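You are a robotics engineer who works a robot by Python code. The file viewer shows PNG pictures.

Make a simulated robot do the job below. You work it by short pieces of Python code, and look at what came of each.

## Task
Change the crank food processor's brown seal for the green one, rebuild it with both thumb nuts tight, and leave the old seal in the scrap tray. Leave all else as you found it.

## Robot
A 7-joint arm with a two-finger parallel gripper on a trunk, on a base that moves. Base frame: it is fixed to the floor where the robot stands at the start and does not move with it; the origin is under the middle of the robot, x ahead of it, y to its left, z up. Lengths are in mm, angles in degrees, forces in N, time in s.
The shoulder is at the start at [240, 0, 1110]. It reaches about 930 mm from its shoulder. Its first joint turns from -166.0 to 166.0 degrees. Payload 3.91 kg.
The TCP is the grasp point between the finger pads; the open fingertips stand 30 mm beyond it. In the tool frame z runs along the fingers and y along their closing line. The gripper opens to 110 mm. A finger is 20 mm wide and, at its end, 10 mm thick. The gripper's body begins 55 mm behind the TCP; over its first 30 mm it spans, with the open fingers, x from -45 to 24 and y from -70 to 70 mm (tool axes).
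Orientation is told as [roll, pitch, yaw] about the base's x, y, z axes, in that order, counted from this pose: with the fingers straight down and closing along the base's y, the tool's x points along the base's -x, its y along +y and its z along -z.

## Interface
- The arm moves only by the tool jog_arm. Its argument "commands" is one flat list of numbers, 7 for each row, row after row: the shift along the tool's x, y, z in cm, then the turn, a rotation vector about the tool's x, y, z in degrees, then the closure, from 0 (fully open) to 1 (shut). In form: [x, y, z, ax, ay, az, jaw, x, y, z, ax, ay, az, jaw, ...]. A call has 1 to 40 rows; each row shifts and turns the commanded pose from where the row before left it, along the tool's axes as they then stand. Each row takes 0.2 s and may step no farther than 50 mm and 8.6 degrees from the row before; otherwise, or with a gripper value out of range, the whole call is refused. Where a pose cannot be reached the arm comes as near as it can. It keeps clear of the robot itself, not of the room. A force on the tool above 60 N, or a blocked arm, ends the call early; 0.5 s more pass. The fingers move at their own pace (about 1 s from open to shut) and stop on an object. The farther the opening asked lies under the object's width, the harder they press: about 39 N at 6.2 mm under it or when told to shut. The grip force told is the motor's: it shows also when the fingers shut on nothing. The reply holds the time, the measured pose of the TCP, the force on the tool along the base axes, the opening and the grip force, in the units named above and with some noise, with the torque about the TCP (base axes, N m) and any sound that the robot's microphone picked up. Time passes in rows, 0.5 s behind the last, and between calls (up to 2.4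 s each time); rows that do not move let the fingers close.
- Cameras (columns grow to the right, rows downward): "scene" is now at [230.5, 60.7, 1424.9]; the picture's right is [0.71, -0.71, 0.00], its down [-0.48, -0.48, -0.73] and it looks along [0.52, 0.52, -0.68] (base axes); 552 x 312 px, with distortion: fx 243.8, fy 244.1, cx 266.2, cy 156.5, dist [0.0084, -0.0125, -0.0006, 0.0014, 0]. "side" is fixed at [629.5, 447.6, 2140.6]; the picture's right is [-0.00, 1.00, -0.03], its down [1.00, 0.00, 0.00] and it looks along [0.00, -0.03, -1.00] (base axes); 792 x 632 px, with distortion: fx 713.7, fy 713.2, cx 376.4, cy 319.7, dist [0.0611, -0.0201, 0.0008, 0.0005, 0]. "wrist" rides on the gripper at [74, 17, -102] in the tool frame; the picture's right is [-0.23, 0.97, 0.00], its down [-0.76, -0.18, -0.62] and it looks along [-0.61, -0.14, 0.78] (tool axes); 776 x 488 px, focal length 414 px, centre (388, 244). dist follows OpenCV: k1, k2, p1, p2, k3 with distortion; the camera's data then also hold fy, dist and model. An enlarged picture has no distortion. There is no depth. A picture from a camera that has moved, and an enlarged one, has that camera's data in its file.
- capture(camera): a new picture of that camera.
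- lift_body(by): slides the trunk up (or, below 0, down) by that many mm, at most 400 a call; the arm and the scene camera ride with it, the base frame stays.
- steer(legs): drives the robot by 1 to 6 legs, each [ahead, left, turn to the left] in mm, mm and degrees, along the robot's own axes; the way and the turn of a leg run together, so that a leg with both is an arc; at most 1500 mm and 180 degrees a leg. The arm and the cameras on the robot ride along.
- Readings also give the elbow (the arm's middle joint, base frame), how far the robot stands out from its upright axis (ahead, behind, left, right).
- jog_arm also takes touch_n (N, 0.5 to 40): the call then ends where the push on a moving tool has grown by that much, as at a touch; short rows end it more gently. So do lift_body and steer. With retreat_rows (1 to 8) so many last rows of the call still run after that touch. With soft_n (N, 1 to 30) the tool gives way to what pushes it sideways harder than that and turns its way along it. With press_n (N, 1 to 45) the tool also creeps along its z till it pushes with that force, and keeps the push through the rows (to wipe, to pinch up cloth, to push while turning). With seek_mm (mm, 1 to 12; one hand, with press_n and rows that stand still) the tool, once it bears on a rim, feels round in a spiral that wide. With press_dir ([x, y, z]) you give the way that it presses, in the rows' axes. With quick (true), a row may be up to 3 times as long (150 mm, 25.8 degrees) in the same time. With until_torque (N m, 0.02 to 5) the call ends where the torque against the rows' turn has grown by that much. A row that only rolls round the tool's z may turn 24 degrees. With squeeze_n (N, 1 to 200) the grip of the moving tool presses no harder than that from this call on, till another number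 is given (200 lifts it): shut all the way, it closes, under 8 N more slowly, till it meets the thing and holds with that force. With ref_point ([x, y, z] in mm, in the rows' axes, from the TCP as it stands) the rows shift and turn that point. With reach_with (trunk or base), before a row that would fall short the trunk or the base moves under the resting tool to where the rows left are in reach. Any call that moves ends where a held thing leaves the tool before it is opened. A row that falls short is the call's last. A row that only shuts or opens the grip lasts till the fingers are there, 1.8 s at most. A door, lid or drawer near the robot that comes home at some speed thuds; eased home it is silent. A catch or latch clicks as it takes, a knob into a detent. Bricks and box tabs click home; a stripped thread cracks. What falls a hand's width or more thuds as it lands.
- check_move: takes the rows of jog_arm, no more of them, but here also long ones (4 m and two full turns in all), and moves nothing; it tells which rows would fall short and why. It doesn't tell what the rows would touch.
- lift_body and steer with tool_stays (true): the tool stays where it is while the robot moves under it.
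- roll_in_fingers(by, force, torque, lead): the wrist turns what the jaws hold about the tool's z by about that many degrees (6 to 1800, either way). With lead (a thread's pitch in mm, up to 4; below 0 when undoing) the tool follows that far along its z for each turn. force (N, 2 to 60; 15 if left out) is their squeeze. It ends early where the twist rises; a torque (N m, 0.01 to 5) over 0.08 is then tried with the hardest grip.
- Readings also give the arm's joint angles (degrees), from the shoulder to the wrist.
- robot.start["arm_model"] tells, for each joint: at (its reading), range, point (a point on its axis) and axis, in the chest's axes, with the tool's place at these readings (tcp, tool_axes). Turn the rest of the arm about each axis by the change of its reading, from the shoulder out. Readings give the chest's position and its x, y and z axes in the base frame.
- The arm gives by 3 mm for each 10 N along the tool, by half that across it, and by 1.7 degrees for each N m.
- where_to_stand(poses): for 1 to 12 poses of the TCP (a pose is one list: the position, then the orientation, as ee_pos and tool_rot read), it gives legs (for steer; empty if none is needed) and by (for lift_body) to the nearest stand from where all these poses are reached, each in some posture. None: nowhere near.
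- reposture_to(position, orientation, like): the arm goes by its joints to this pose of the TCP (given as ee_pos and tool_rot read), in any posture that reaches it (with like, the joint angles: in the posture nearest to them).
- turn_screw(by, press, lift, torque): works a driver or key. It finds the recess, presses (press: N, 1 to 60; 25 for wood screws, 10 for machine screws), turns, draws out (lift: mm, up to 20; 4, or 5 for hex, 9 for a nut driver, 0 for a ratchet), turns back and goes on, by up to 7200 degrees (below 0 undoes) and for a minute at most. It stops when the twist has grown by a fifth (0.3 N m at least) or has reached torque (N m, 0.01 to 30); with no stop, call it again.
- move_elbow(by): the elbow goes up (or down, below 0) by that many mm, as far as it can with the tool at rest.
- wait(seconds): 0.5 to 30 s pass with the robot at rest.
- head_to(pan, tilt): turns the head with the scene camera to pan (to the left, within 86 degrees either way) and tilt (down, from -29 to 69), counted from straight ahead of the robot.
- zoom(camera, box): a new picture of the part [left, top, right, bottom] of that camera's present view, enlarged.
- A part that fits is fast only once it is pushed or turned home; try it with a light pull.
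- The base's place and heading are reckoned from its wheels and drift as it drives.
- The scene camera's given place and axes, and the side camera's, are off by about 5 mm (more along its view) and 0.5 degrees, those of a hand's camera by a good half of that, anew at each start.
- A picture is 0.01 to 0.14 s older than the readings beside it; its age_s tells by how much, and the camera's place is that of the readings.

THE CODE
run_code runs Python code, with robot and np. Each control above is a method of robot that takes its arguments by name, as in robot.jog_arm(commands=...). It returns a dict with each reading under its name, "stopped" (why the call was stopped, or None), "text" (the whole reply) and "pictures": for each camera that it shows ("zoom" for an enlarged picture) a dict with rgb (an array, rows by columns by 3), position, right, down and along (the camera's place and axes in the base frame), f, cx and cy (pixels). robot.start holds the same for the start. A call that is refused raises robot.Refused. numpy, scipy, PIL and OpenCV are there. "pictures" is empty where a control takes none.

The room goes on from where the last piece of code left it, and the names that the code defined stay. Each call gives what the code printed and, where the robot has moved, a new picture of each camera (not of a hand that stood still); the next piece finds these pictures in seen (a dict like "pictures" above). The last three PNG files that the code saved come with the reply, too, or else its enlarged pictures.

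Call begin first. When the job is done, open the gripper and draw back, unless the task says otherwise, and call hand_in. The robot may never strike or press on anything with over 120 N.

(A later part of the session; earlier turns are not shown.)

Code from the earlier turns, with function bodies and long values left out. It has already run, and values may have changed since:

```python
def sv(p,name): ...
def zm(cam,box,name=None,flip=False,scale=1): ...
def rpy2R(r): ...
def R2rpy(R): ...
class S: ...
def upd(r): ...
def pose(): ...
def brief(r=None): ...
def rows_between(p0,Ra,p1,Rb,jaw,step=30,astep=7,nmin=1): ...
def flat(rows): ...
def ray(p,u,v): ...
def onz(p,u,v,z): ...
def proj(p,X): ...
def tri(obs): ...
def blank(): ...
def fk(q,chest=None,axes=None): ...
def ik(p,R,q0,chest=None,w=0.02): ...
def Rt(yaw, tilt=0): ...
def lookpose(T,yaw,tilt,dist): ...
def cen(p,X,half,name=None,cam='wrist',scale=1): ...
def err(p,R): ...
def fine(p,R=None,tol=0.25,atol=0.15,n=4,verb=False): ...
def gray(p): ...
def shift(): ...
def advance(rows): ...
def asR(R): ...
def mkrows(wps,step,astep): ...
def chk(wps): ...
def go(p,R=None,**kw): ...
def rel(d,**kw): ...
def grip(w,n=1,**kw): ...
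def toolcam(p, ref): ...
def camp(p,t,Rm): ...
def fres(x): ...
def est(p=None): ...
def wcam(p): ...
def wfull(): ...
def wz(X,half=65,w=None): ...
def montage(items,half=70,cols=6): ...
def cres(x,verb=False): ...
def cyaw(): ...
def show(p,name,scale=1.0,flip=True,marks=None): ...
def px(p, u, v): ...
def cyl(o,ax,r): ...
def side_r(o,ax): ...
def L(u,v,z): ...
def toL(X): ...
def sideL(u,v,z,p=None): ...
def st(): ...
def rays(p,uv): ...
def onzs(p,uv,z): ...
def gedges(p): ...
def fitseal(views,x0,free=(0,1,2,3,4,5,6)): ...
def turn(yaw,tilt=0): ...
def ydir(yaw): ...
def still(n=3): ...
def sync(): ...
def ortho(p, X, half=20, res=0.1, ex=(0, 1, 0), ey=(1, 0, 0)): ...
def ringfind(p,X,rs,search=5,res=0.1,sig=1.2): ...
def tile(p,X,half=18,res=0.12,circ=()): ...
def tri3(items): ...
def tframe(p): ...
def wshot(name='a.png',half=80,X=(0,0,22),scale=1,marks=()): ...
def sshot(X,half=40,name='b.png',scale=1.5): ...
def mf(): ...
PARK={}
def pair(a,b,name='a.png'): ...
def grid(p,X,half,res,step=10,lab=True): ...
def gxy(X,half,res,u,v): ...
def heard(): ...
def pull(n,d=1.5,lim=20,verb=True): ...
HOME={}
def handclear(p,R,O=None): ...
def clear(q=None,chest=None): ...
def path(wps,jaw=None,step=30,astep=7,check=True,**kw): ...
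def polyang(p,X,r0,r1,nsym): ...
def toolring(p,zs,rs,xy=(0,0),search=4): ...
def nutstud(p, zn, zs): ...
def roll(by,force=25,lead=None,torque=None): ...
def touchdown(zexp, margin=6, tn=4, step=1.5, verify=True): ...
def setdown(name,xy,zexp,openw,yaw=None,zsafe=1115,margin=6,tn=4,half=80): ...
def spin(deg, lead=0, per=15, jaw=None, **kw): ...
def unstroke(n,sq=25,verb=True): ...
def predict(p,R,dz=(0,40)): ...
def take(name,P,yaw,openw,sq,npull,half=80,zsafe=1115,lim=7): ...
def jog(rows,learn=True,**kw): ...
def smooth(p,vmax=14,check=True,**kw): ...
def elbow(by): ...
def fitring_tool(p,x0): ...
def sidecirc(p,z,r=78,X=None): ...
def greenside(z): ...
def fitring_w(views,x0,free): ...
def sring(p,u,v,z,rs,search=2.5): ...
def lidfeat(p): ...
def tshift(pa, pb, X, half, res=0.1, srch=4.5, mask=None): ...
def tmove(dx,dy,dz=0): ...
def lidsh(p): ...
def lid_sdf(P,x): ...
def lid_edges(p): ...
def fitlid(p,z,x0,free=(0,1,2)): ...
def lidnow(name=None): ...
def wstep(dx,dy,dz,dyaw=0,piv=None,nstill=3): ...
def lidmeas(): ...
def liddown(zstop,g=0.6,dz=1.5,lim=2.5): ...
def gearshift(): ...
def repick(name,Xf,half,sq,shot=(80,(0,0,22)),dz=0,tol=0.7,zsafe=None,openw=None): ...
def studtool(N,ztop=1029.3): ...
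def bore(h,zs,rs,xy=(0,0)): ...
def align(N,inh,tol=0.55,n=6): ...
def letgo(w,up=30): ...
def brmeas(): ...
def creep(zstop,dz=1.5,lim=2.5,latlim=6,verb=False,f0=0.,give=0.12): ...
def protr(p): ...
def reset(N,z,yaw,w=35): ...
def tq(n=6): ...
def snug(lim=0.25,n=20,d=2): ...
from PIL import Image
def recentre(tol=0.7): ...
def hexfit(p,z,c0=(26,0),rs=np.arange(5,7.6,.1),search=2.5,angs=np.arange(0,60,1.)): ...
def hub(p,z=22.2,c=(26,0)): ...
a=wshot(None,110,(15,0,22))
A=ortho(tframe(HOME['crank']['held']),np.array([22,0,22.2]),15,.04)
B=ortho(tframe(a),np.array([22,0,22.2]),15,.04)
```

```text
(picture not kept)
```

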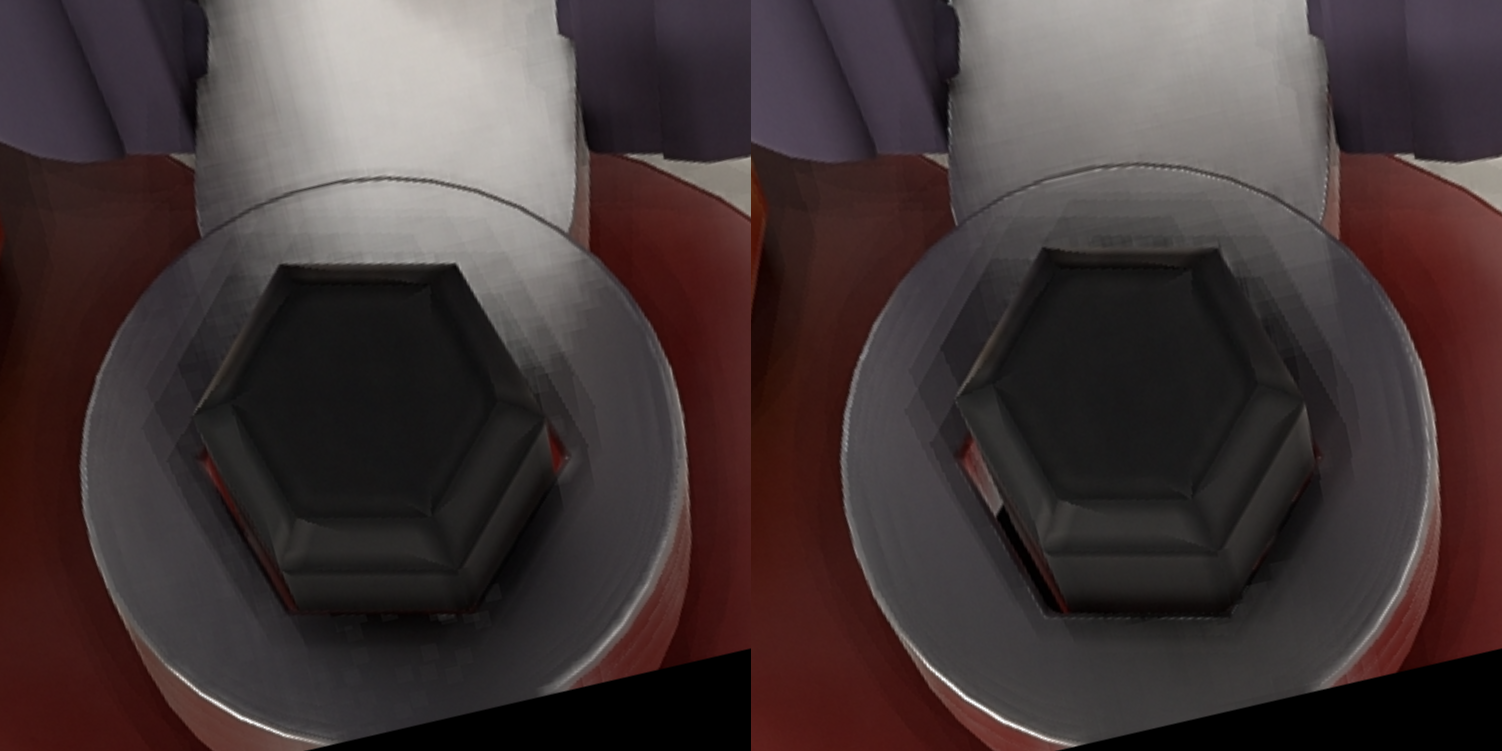

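```python
blank()
p=letgo(26,up=25); go([S.cp[0],S.cp[1],1125],step=15)
go([601.7,422.6,1125],Rt(-46)); still(2); b=wshot('b.png',130,(0,0,80))
print(HOME['cap']['p'],HOME['cap'].keys(),PARK['cap']['w'])
show(HOME['cap']['held'],'a.png'); show(PARK['cap']['after'],'c.png')
```

```text
[ 601.7  422.6 1074. ] dict_keys(['p', 'R']) 36
Traceback (most recent call last):
  File "code110", line 5, in <module>
    show(HOME['cap']['held'],'a.png'); show(PARK['cap']['after'],'c.png')
         ~~~~~~~~~~~^^^^^^^^
KeyError: 'held'
at 1546 s; pictures: scene, wrist, side, z.png, b.png
```

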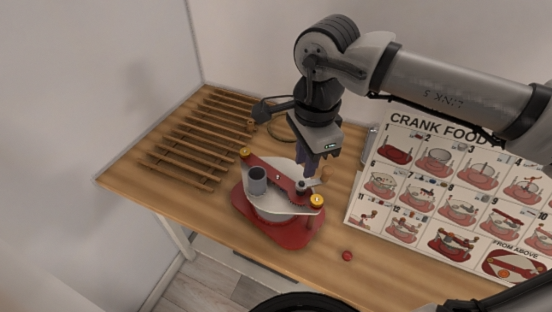

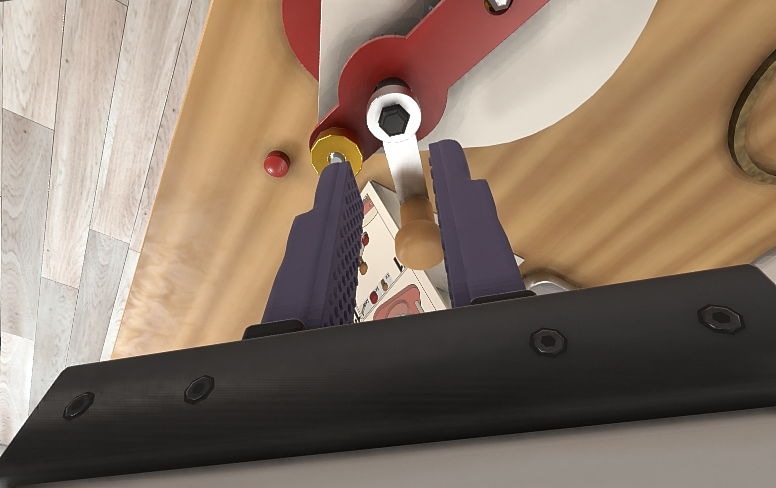

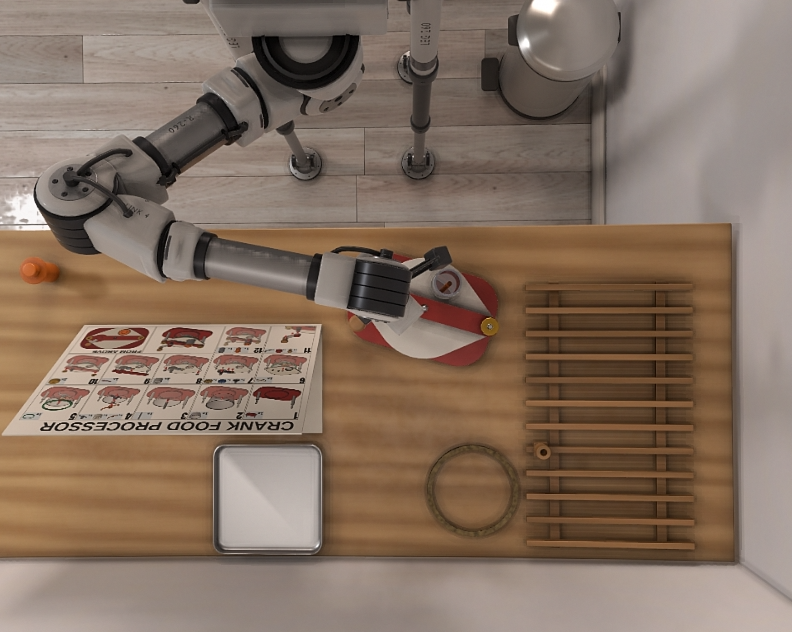

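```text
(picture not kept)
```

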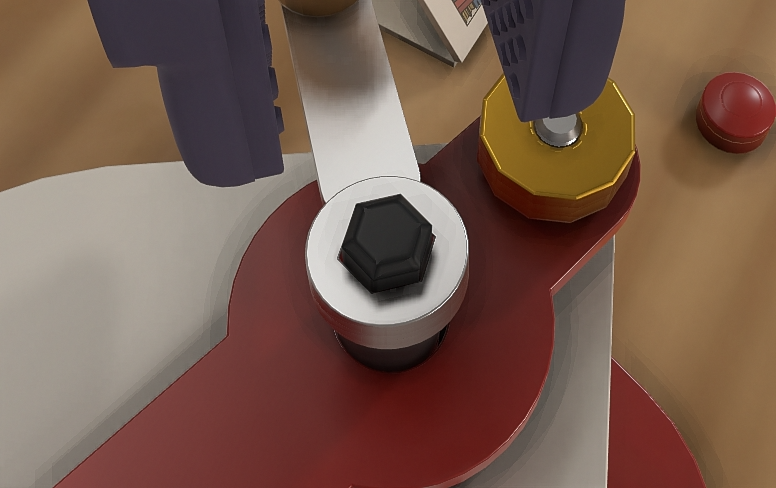

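```python
blank()
grip(36); go([601.7,422.6,1095],step=10); go([601.7,422.6,1084],step=4); still(3); c84=wshot(None,130,(0,-6,38)); m84=S.last['ee_pos']
go([601.7,422.6,1074],step=3,touch_n=6); still(3); c74=wshot(None,130,(0,-6,30)); m74=S.last['ee_pos']; print(m84,m74,S.last['tool_rot'])
print(ringfind(tframe(c84),np.array([0,0,41.8]),np.arange(11.3,12.8,.05),4),ringfind(tframe(c74),np.array([0,0,31.8]),np.arange(11.3,12.8,.05),4))
A=ortho(tframe(c84),np.array([0,0,37.]),15,.04); B=ortho(tframe(c74),np.array([0,0,27.]),15,.04)
Image.fromarray(np.hstack([A,B])).save('b.png'); show(c84,'a.png'); show(PARK['cap']['after'],'c.png')
go([601.7,422.6,1125],step=12)
```

```text
[601.4, 423.2, 1083.8] [602.0, 423.7, 1073.5] [0.0, 0.1, -46.1]
(array([-0.4,  0.7, 41.8]), 11.650000000000006, 0.8020803037272912) (array([-0.3,  0.8, 31.8]), 11.550000000000004, 0.7661886659065874)
at 1553 s; pictures: scene, wrist, side, b.png, a.png, c.png
```

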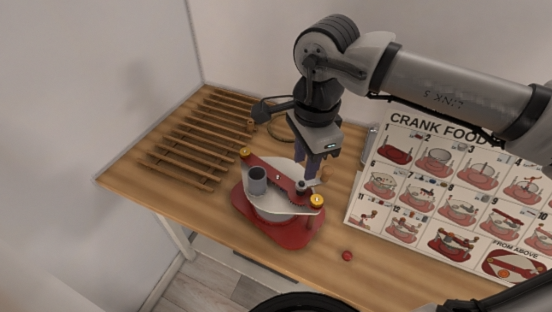

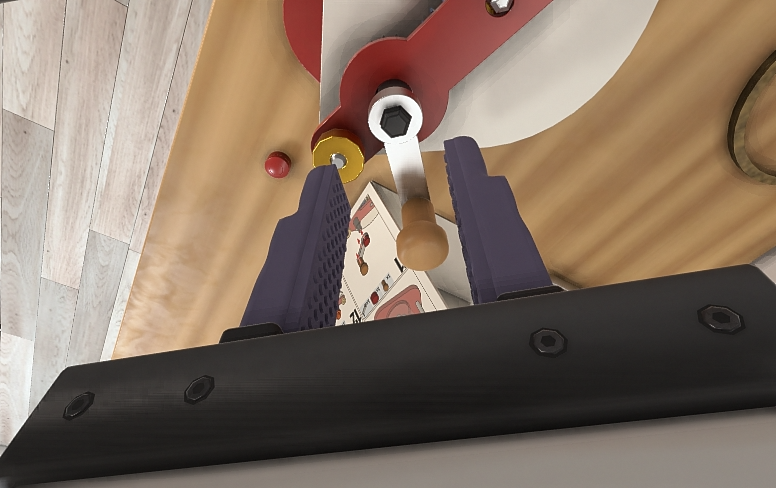

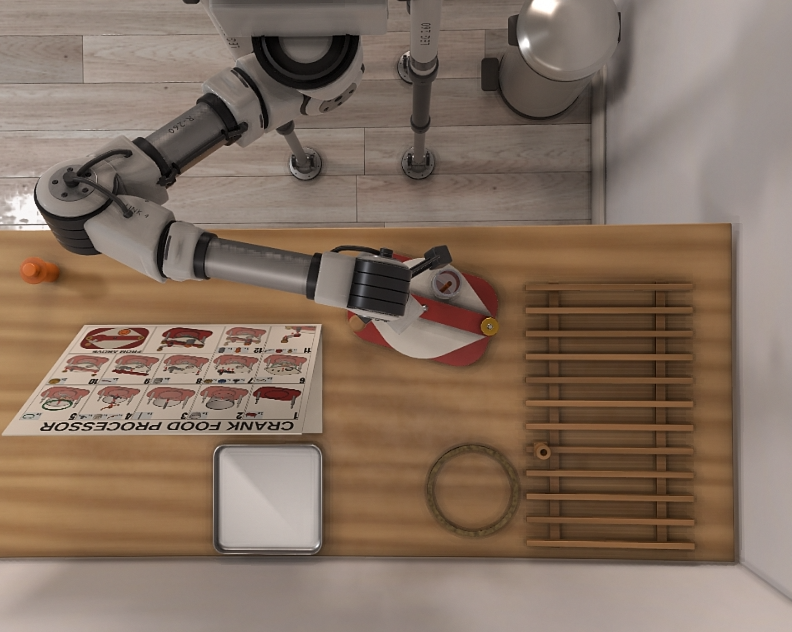

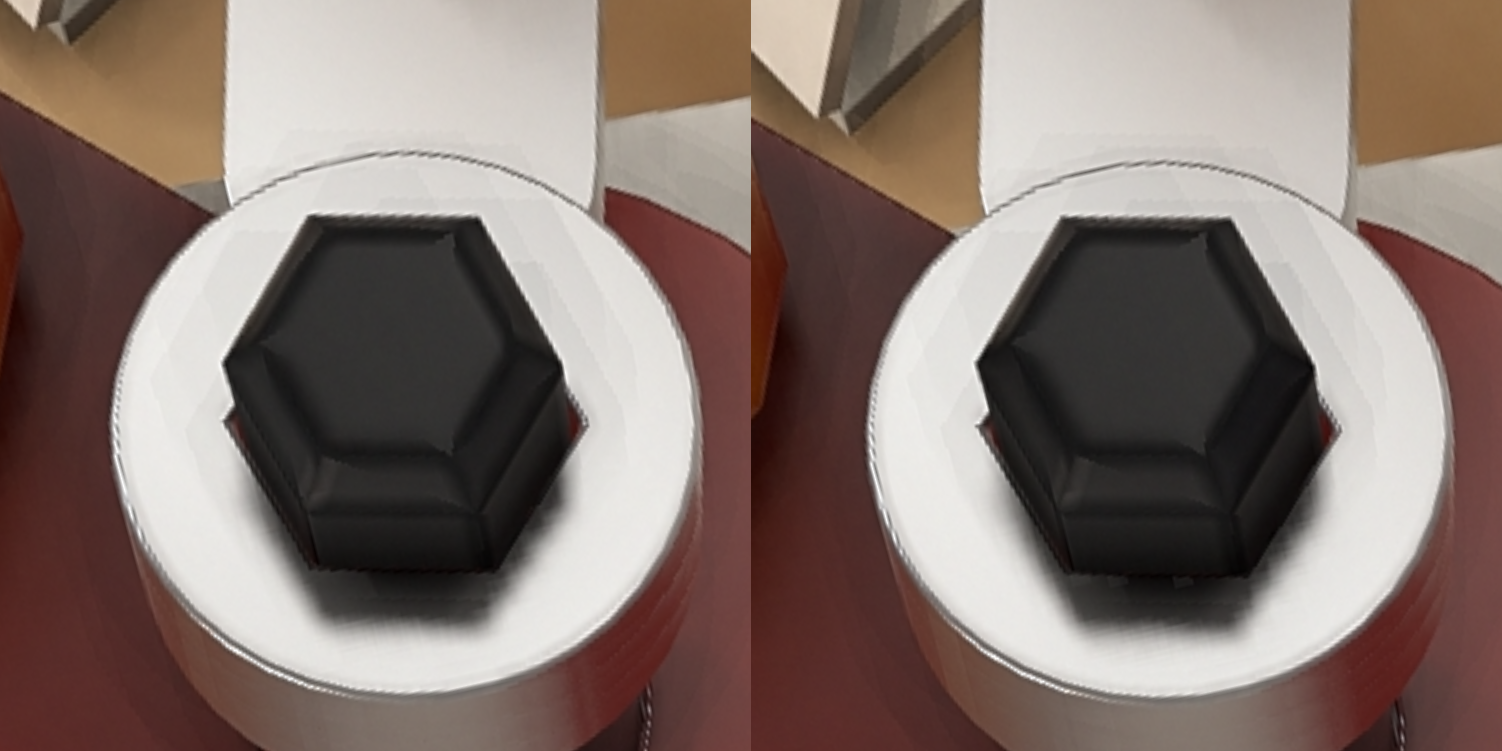

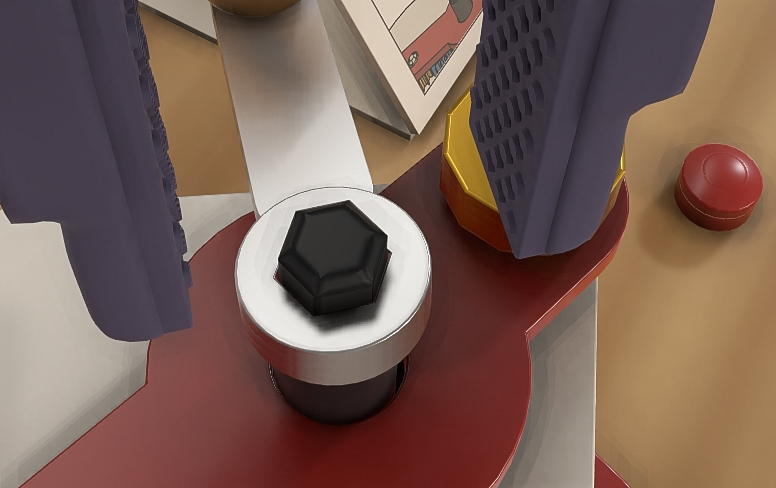

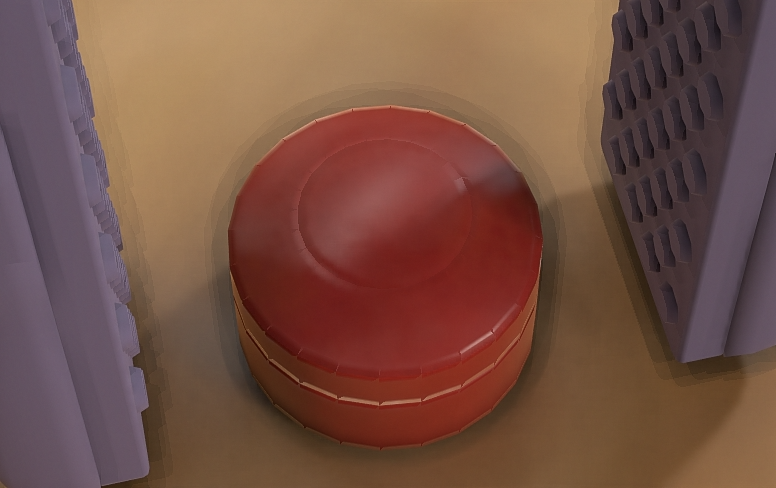

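```python
blank()
go([565,281,1125]); print(PARK['cap']['p'],cyaw())
cp_,zgcap=repick('cap',(0,0,21),11.5,25,shot=(80,(0,0,22)))
print(S.last['joint angles'],S.last['grip_width'])
A=ortho(tframe(PARK['cap']['held']),np.array([2,0,22.]),15,.04); B=ortho(tframe(cp_),np.array([2,0,22.]),15,.04)
Image.fromarray(np.hstack([A,B])).save('b.png')
print(tshift(PARK['cap']['held'],cp_,(0,0,22),9))
```

```text
[564.98 280.03 911.7 ] -46.071074703864845
  pick offset (array([-0.7,  0.6]), 0.87) [565.2, 280.0, 911.2]
  pick offset (array([-0.3, -0.4]), 0.89) [566.6, 280.3, 911.2]
grip 21.3 [566.6, 280.2, 911.2] [ 0.03 -0.45  0.25]
[83.2, 93.6, -93.3, 145.5, -90.5, 85.1, -71.7] 21.3
(array([-0.2, -0.1]), 0.85)
at 1565 s; pictures: scene, wrist, side, z.png, b.png
```

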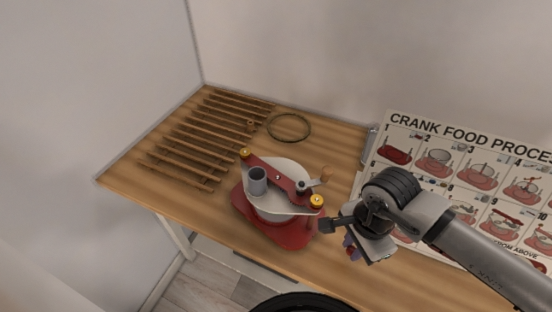

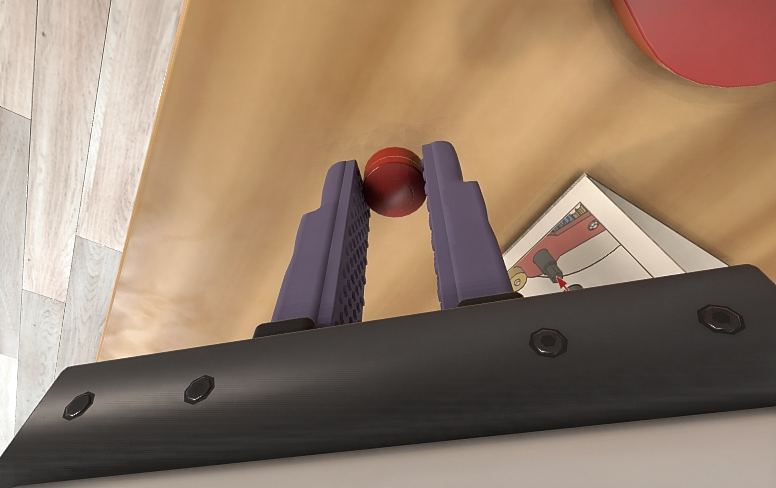

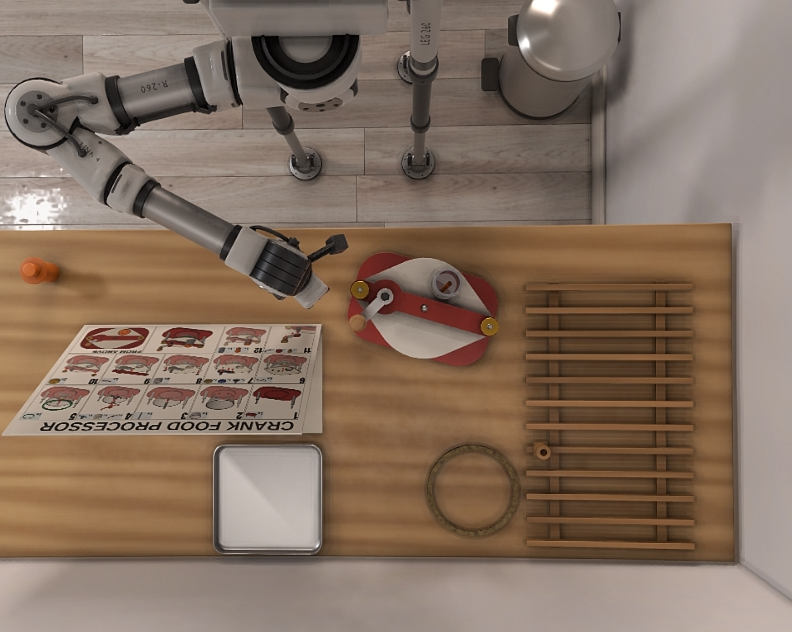

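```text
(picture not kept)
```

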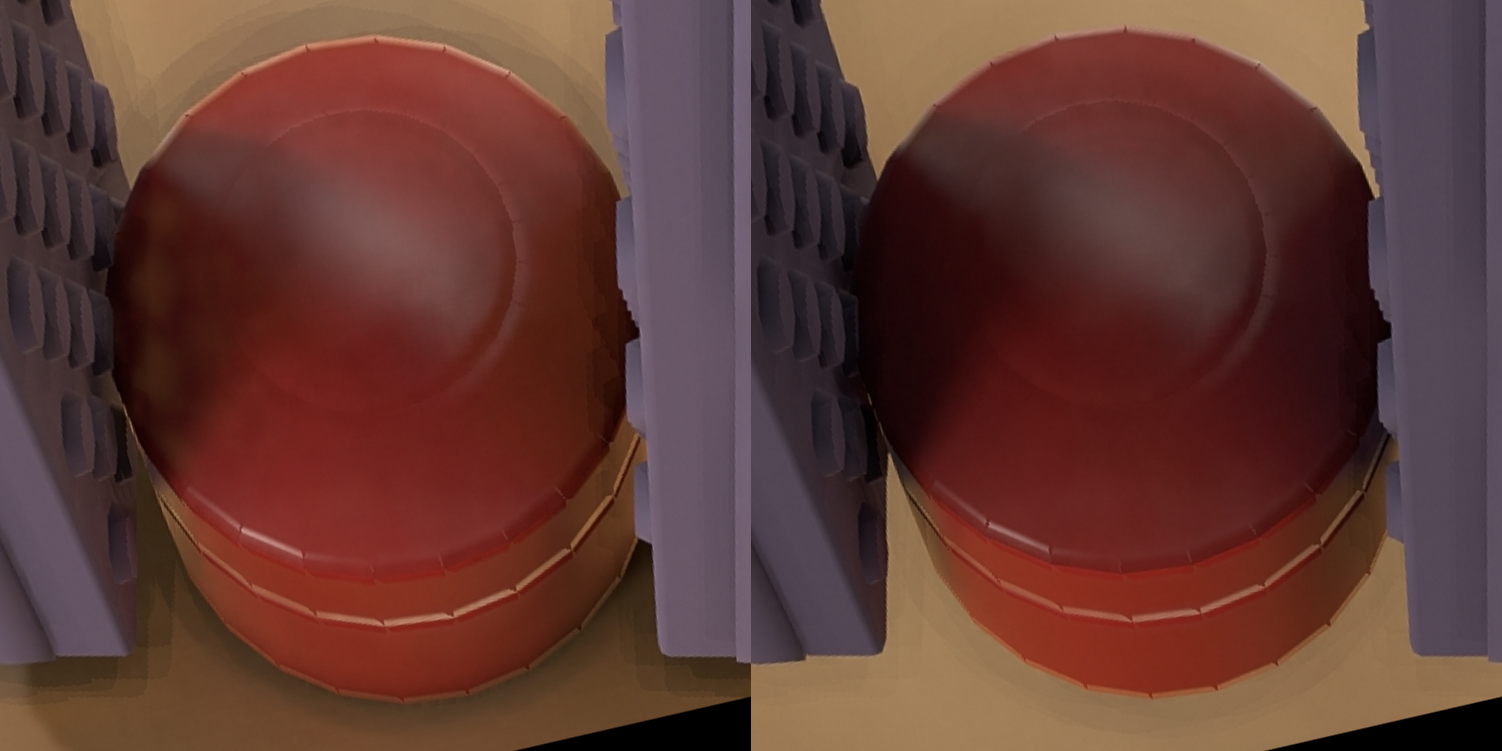

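```python
blank()
go([S.cp[0],S.cp[1],1125],step=25); go([601.7,422.6,1125],Rt(-46)); go([601.7,422.6,1095],step=10); go([601.7,422.6,1084],step=3,touch_n=5); still(3); print(S.ok,S.last['ee_pos'],mf())
a=wshot('a.png',130,(0,-6,38))
for X,h in [((12,-20,72.5),9),((8,22,72.5),7),((9,0,72.5),5),((8,0,47),7)]: print(X,tshift(c84,a,X,h,srch=3))
A=ortho(tframe(c84),np.array([5,0,72.5]),35,.09); B=ortho(tframe(a),np.array([5,0,72.5]),35,.09)
Image.fromarray(np.hstack([A,B])).save('b.png')
```

```text
True [601.9, 424.3, 1083.9] [-0.19  0.19  0.04]
(12, -20, 72.5) (array([-0.2, -0.6]), 0.95)
(8, 22, 72.5) (array([-0.1,  0.4]), 0.87)
(9, 0, 72.5) (array([-0.3, -0.7]), 0.96)
(8, 0, 47) (array([-0.3, -0.6]), 0.61)
at 1571 s; pictures: scene, wrist, side, z.png, a.png, b.png
```

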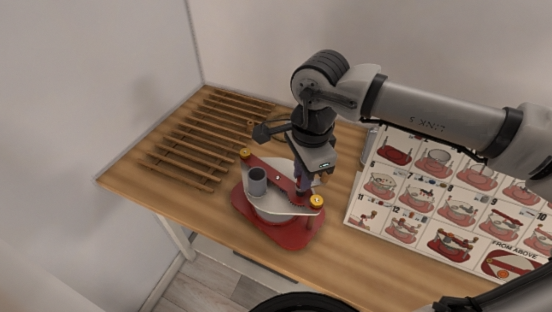

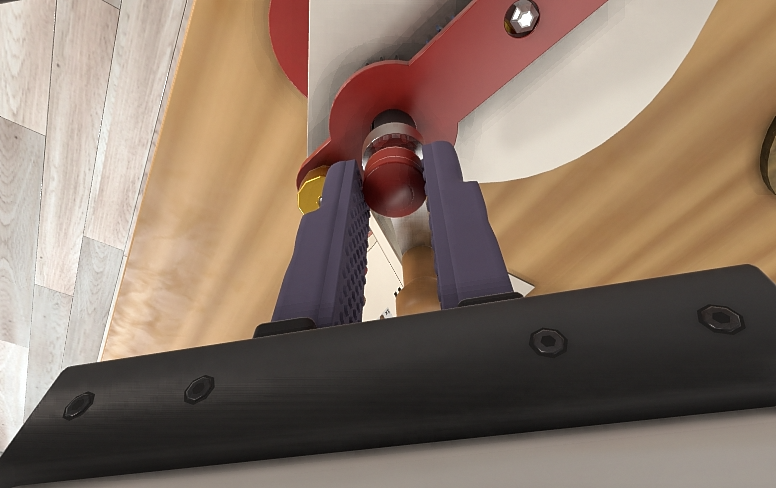

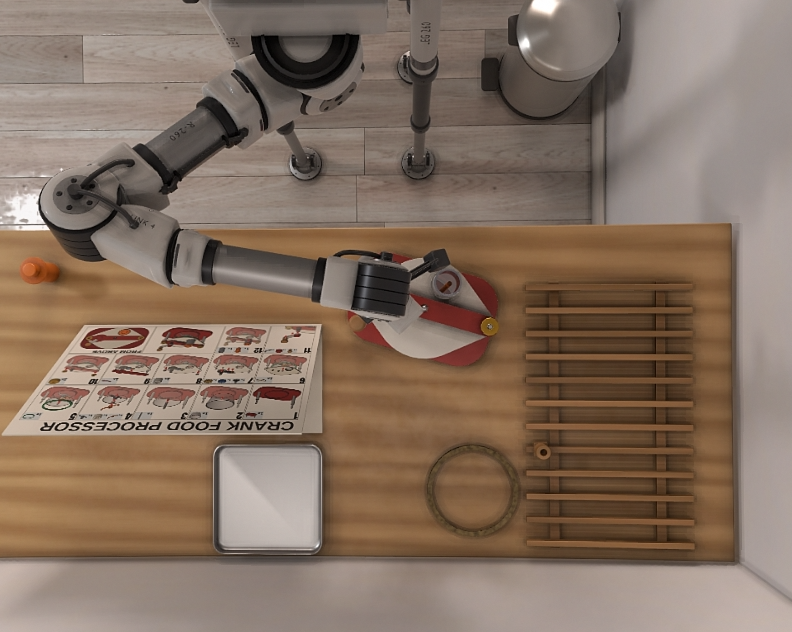

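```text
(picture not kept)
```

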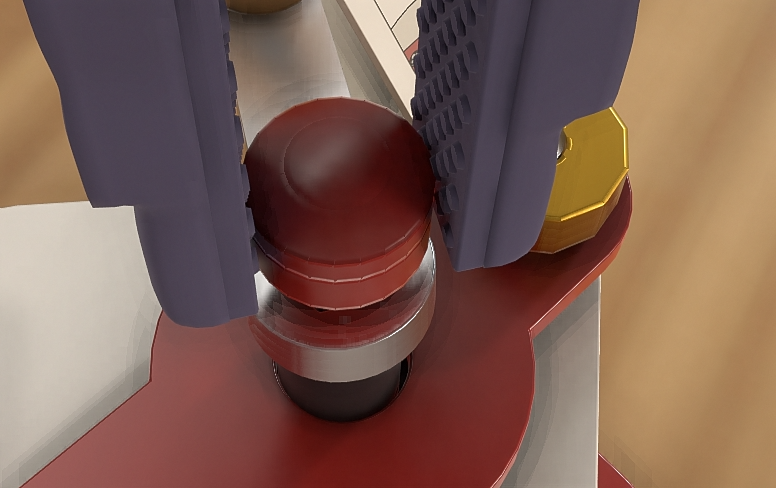

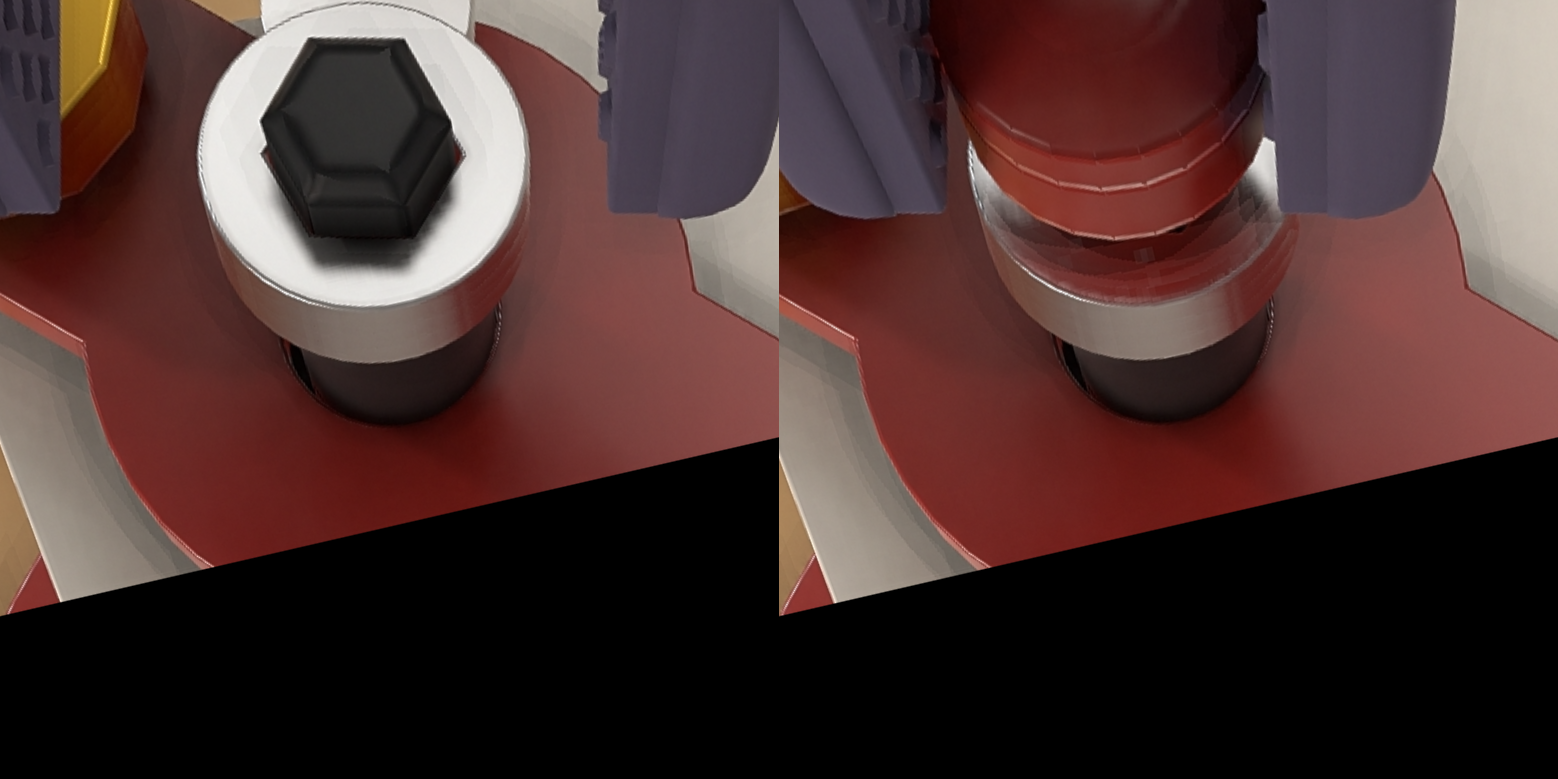

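```python
blank()
b=creep(1072,dz=1.0,lim=2.5,verb=True,f0=0)
a=wshot('a.png',110,(0,-6,34))
print(tshift(c74,a,(12,-20,62.5),9,srch=3))
```

```text
[599.7, 423.2, 1082.3] [-0.11  0.24  0.04] []
    [602.6, 422.0, 1081.0] [0.13 0.25 0.11] []
    [601.4, 422.1, 1081.4] [ 0.01 -0.52 -0.07] []
    [602.1, 422.9, 1079.3] [-0.04  0.02  0.11] []
    [601.5, 422.7, 1078.9] [-0.4  -0.33  0.09] []
    [601.5, 422.7, 1078.9] [ 0.25 -0.39 -0.02] []
    [602.2, 423.2, 1077.9] [0.11 0.11 0.17] []
    [602.6, 422.6, 1075.3] [ 0.1  -0.04  0.14] []
    [601.9, 422.4, 1074.6] [-0.2   0.19  0.11] []
    [601.6, 423.2, 1073.8] [ 0.33 -0.29  0.44] []
    [600.2, 423.0, 1073.2] [0.   0.01 0.74] []
    [602.7, 422.2, 1073.0] [0.   0.79 1.69] []
(array([-0.3, -0.7]), 0.65)
at 1582 s; pictures: scene, wrist, side, z.png, a.png
```

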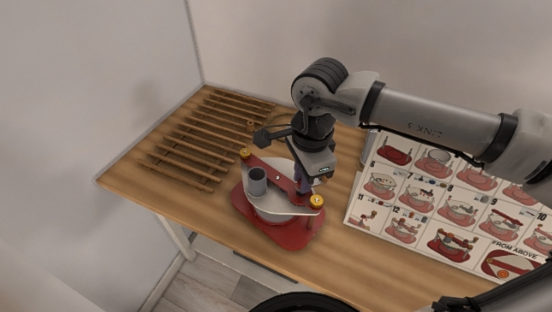

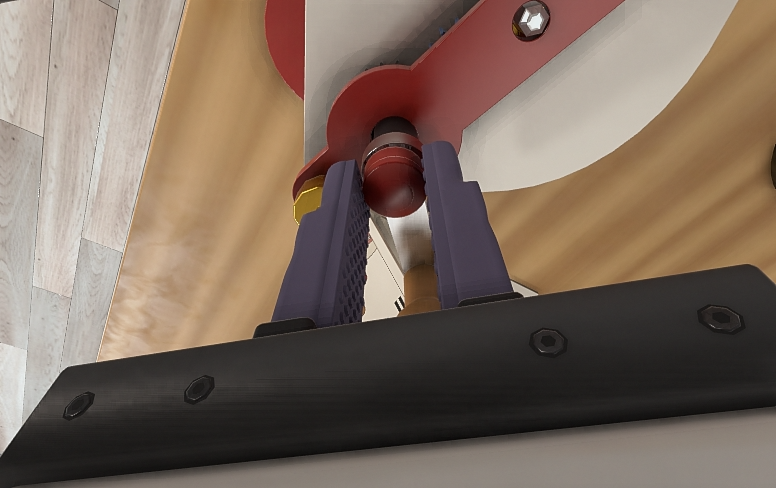

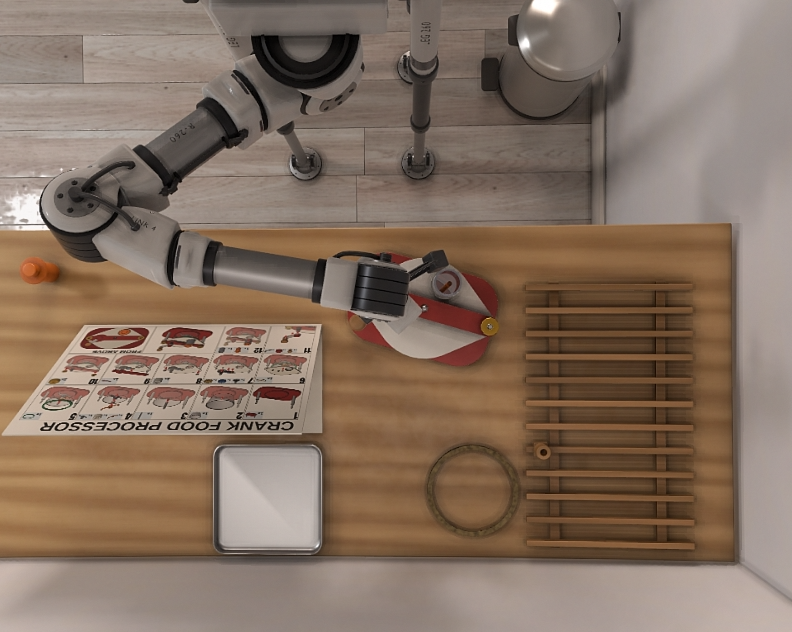

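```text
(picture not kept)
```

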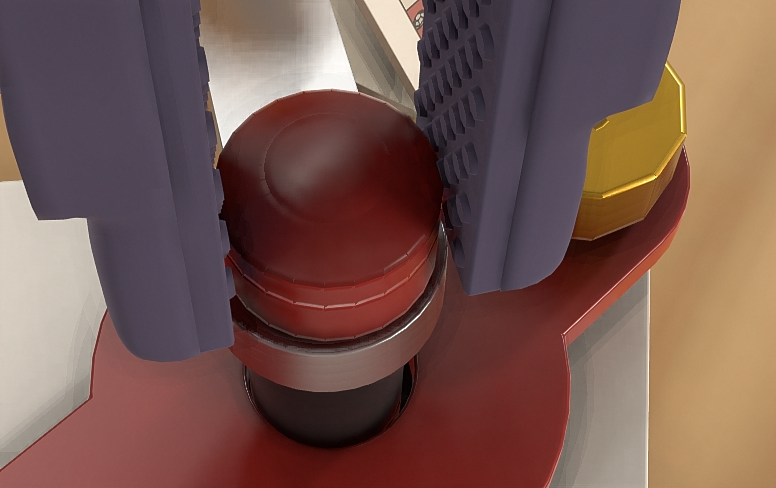

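```python
blank()
for i in range(9):
    r=wstep(0,0,-0.8); f=mf(); h=heard(); print(S.last['ee_pos'],f,h,S.last['grip_width'])
    if f[2]>15 or h: break
a=wshot('a.png',110,(0,-6,34))
```

```text
[602.7, 422.2, 1072.7] [0.3  0.54 4.89] [] 21.3
[601.4, 423.0, 1072.5] [ 0.6  -1.2   5.45] [] 21.3
[601.4, 423.0, 1072.4] [-0.18 -0.1   8.28] [] 21.3
[601.4, 423.1, 1072.5] [-0.43  1.64  9.97] ['heard: snap'] 21.3
at 1586 s; pictures: scene, wrist, side, z.png, a.png
```

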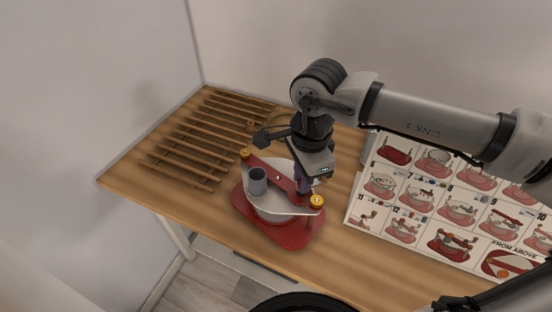

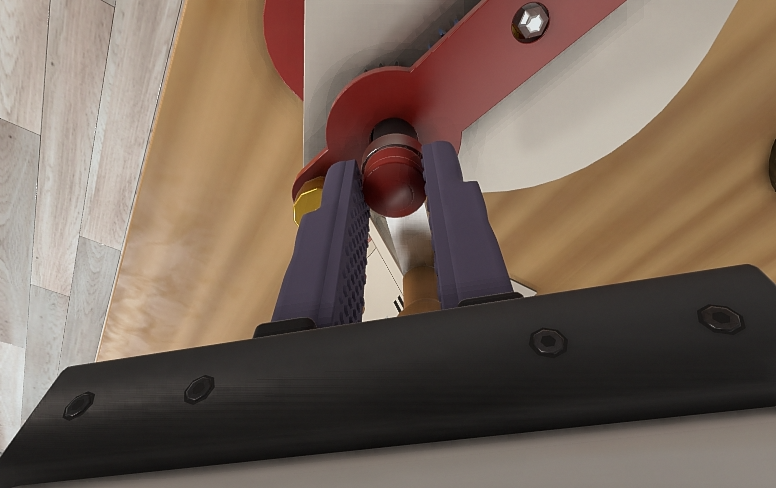

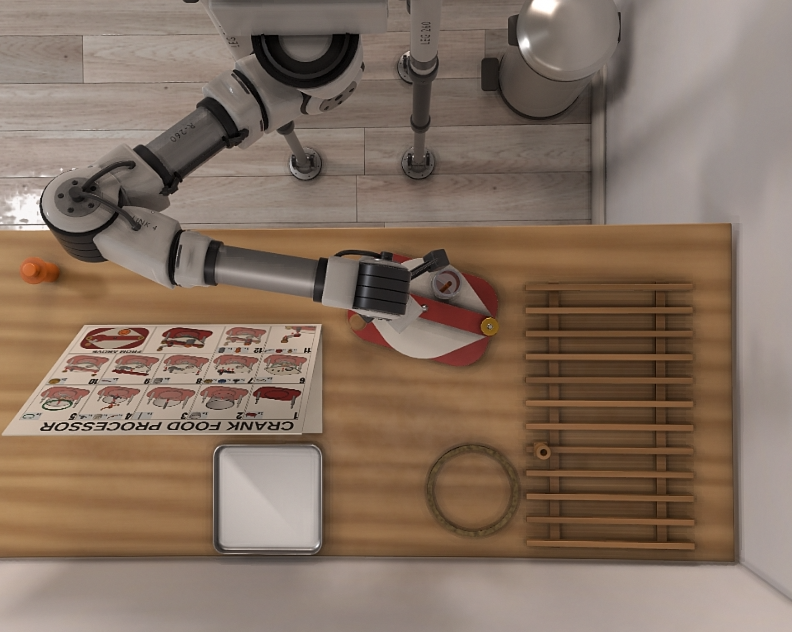

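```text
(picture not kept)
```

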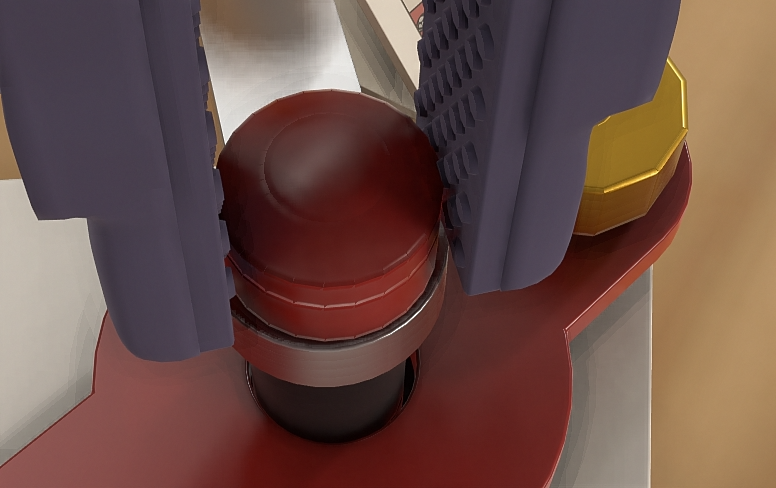

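```python
blank()
for i in range(12):
    f=mf(); d=1.0 if f[2]>4 else 0.5
    r=wstep(0,0,d); f=mf(); h=heard(); print(S.last['ee_pos'],f,h)
    if f[2]<-2 or h: break
a=wshot('a.png',110,(0,-6,34))
```

```text
[601.5, 423.2, 1072.7] [ 0.68 -0.04  8.43] []
[601.7, 423.2, 1072.9] [ 0.84 -0.38  5.3 ] []
[601.7, 423.2, 1072.9] [ 0.39 -0.24  6.23] []
[601.8, 423.3, 1072.9] [0.43 0.07 3.09] []
[601.3, 423.1, 1073.0] [1.1  0.51 0.88] []
[601.3, 423.1, 1073.0] [1.46 1.05 0.25] []
[601.3, 423.1, 1073.0] [2.12 1.19 0.74] []
[602.2, 423.1, 1074.2] [ 0.91  0.24 -1.21] []
[601.1, 422.8, 1074.1] [ 0.2   1.24 -1.18] []
[601.1, 422.8, 1074.1] [-0.11  1.5  -1.1 ] []
[602.5, 423.1, 1075.3] [ 0.05  0.57 -1.15] []
[602.9, 422.1, 1075.5] [-0.38 -0.11 -1.16] []
at 1596 s; pictures: scene, wrist, side, z.png, a.png
```

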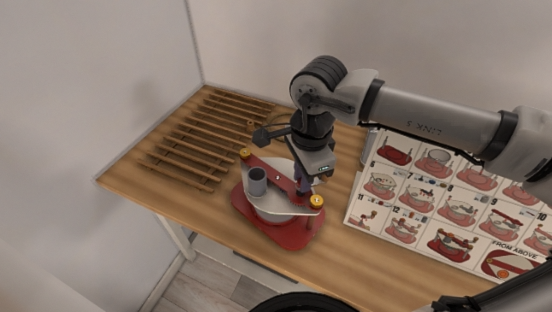

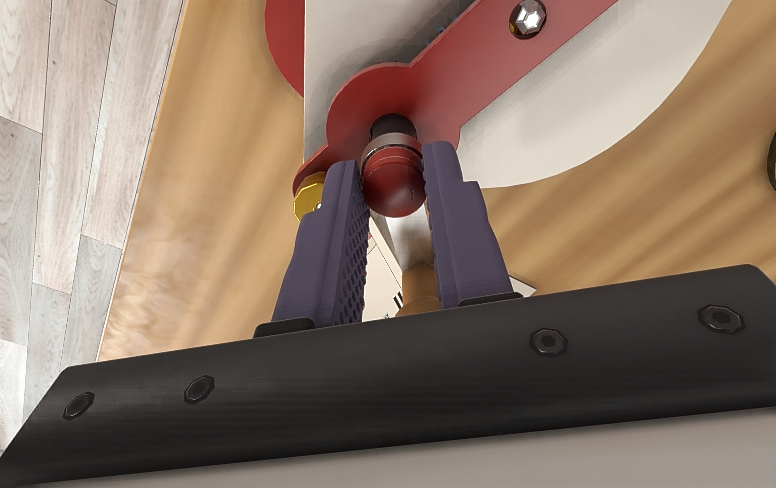

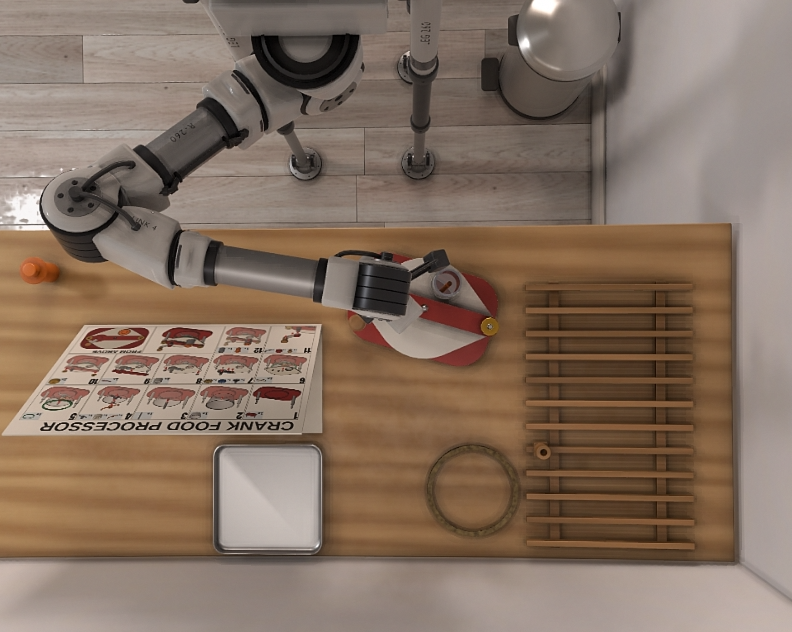

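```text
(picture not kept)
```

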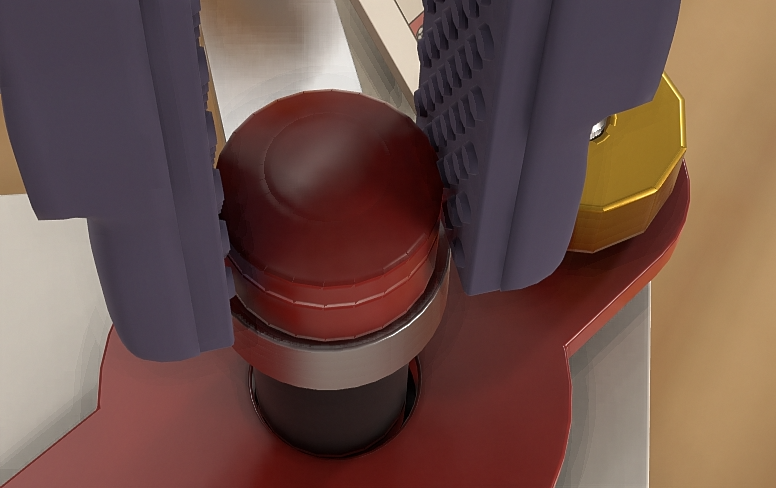

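```python
blank()
b=creep(1069,dz=0.7,lim=2.0,verb=True,f0=0)
a=wshot(None,110,(0,-6,34))
p=letgo(36,up=0.1); a2=wshot('a.png',130,(0,-6,34)); rel([0,0,20],step=5); go([S.cp[0],S.cp[1],1125],step=15); print(heard())
```

```text
[602.9, 422.2, 1075.2] [ 0.08 -0.08 -0.87] []
    [602.1, 422.7, 1074.7] [ 0.61  0.61 -0.4 ] []
    [602.2, 422.8, 1074.3] [ 0.17  0.13 -0.64] []
    [602.8, 422.4, 1073.5] [-0.05 -0.25 -1.11] []
    [602.8, 422.5, 1073.1] [-0.01  0.08 -0.95] []
    [601.7, 422.5, 1073.9] [-0.16  0.32  2.34] []
  bears [601.7, 422.5, 1073.9] [-0.16  0.32  2.34] [0.01, -0.01, -0.02]
[]
at 1606 s; pictures: scene, wrist, side, z.png, a.png
```

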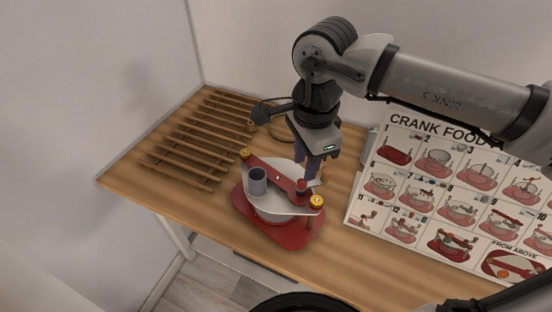

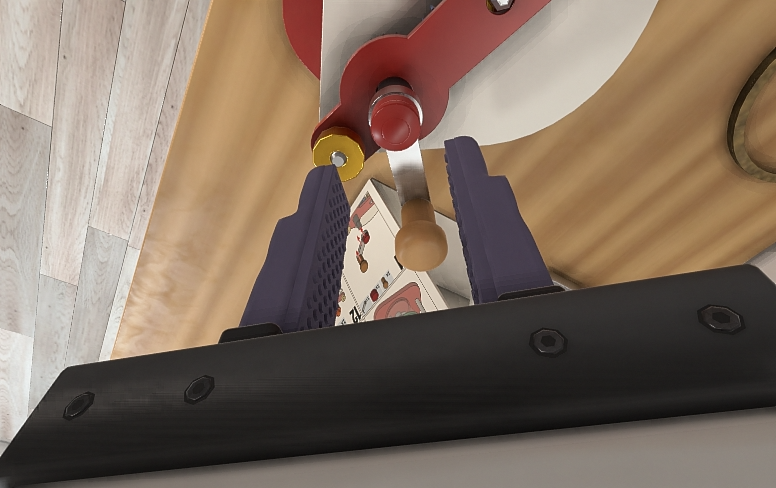

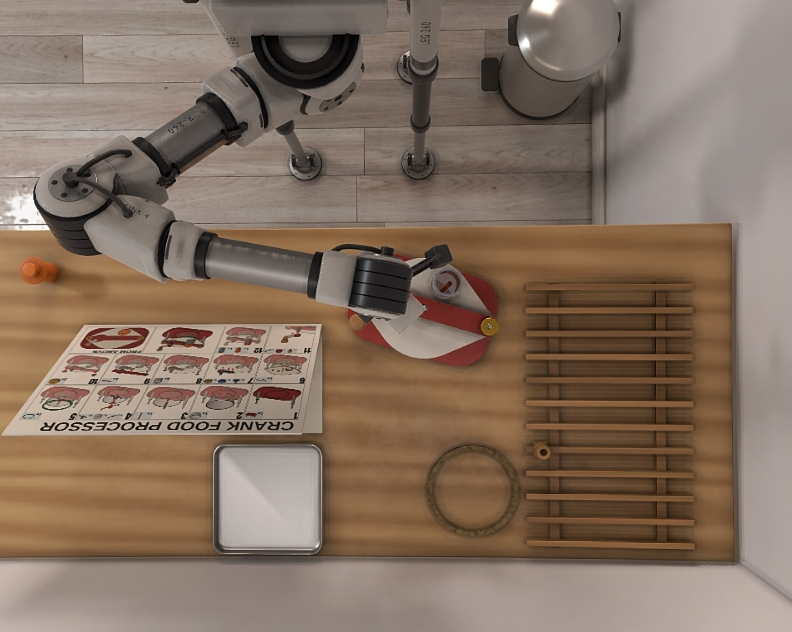

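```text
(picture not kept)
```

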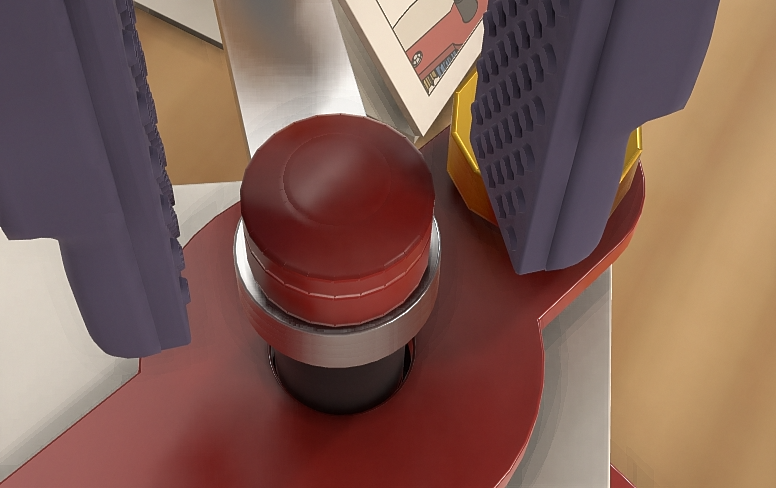

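```python
blank()
print(HOME['pusher']['p'],HOME['tube']['p'],HOME['pusher'].keys())
Hp=HOME['pusher']['p']; go([Hp[0],Hp[1],1150],Rt(-90)); still(3); t150=wshot('a.png',130,(0,0,98)); print(S.last['ee_pos'],S.last['tool_rot'],S.cp)
for rs in (np.arange(17,19.3,.1),np.arange(19.5,22,.1)): print(ringfind(tframe(t150),np.array([0,0,98.]),rs,4))
go([Hp[0],Hp[1],1100],step=12); still(3); t100=wshot('b.png',150,(0,0,48)); print(S.last['ee_pos'],S.last['tool_rot'],S.cp)
for rs in (np.arange(17,19.3,.1),np.arange(19.5,22,.1)): print(ringfind(tframe(t100),np.array([0,0,48.]),rs,4))
show(HOME['pusher']['held'],'c.png')
go([Hp[0],Hp[1],1150],step=20)
```

```text
[ 581.08  517.28 1088.57] [ 581.13  517.22 1056.95] dict_keys(['p', 'R', 'held', 'before', 'meas'])
[580.1, 517.3, 1150.5] [-0.2, 0.0, -89.6] [ 580.84  517.41 1150.13]
(array([ 0.5,  1.2, 98. ]), 17.900000000000013, 0.9559076487369482)
(array([ 0.4,  1.3, 98. ]), 20.600000000000016, 0.7933019803494206)
[580.9, 517.7, 1100.6] [-0.2, -0.1, -89.6] [ 581.07  517.41 1100.04]
(array([-0.1,  0.4, 48. ]), 17.900000000000013, 0.7931535970095831)
(array([ 0.1,  0.5, 48. ]), 20.700000000000017, 0.7031812037044136)
at 1612 s; pictures: scene, wrist, side, a.png, b.png, c.png
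```

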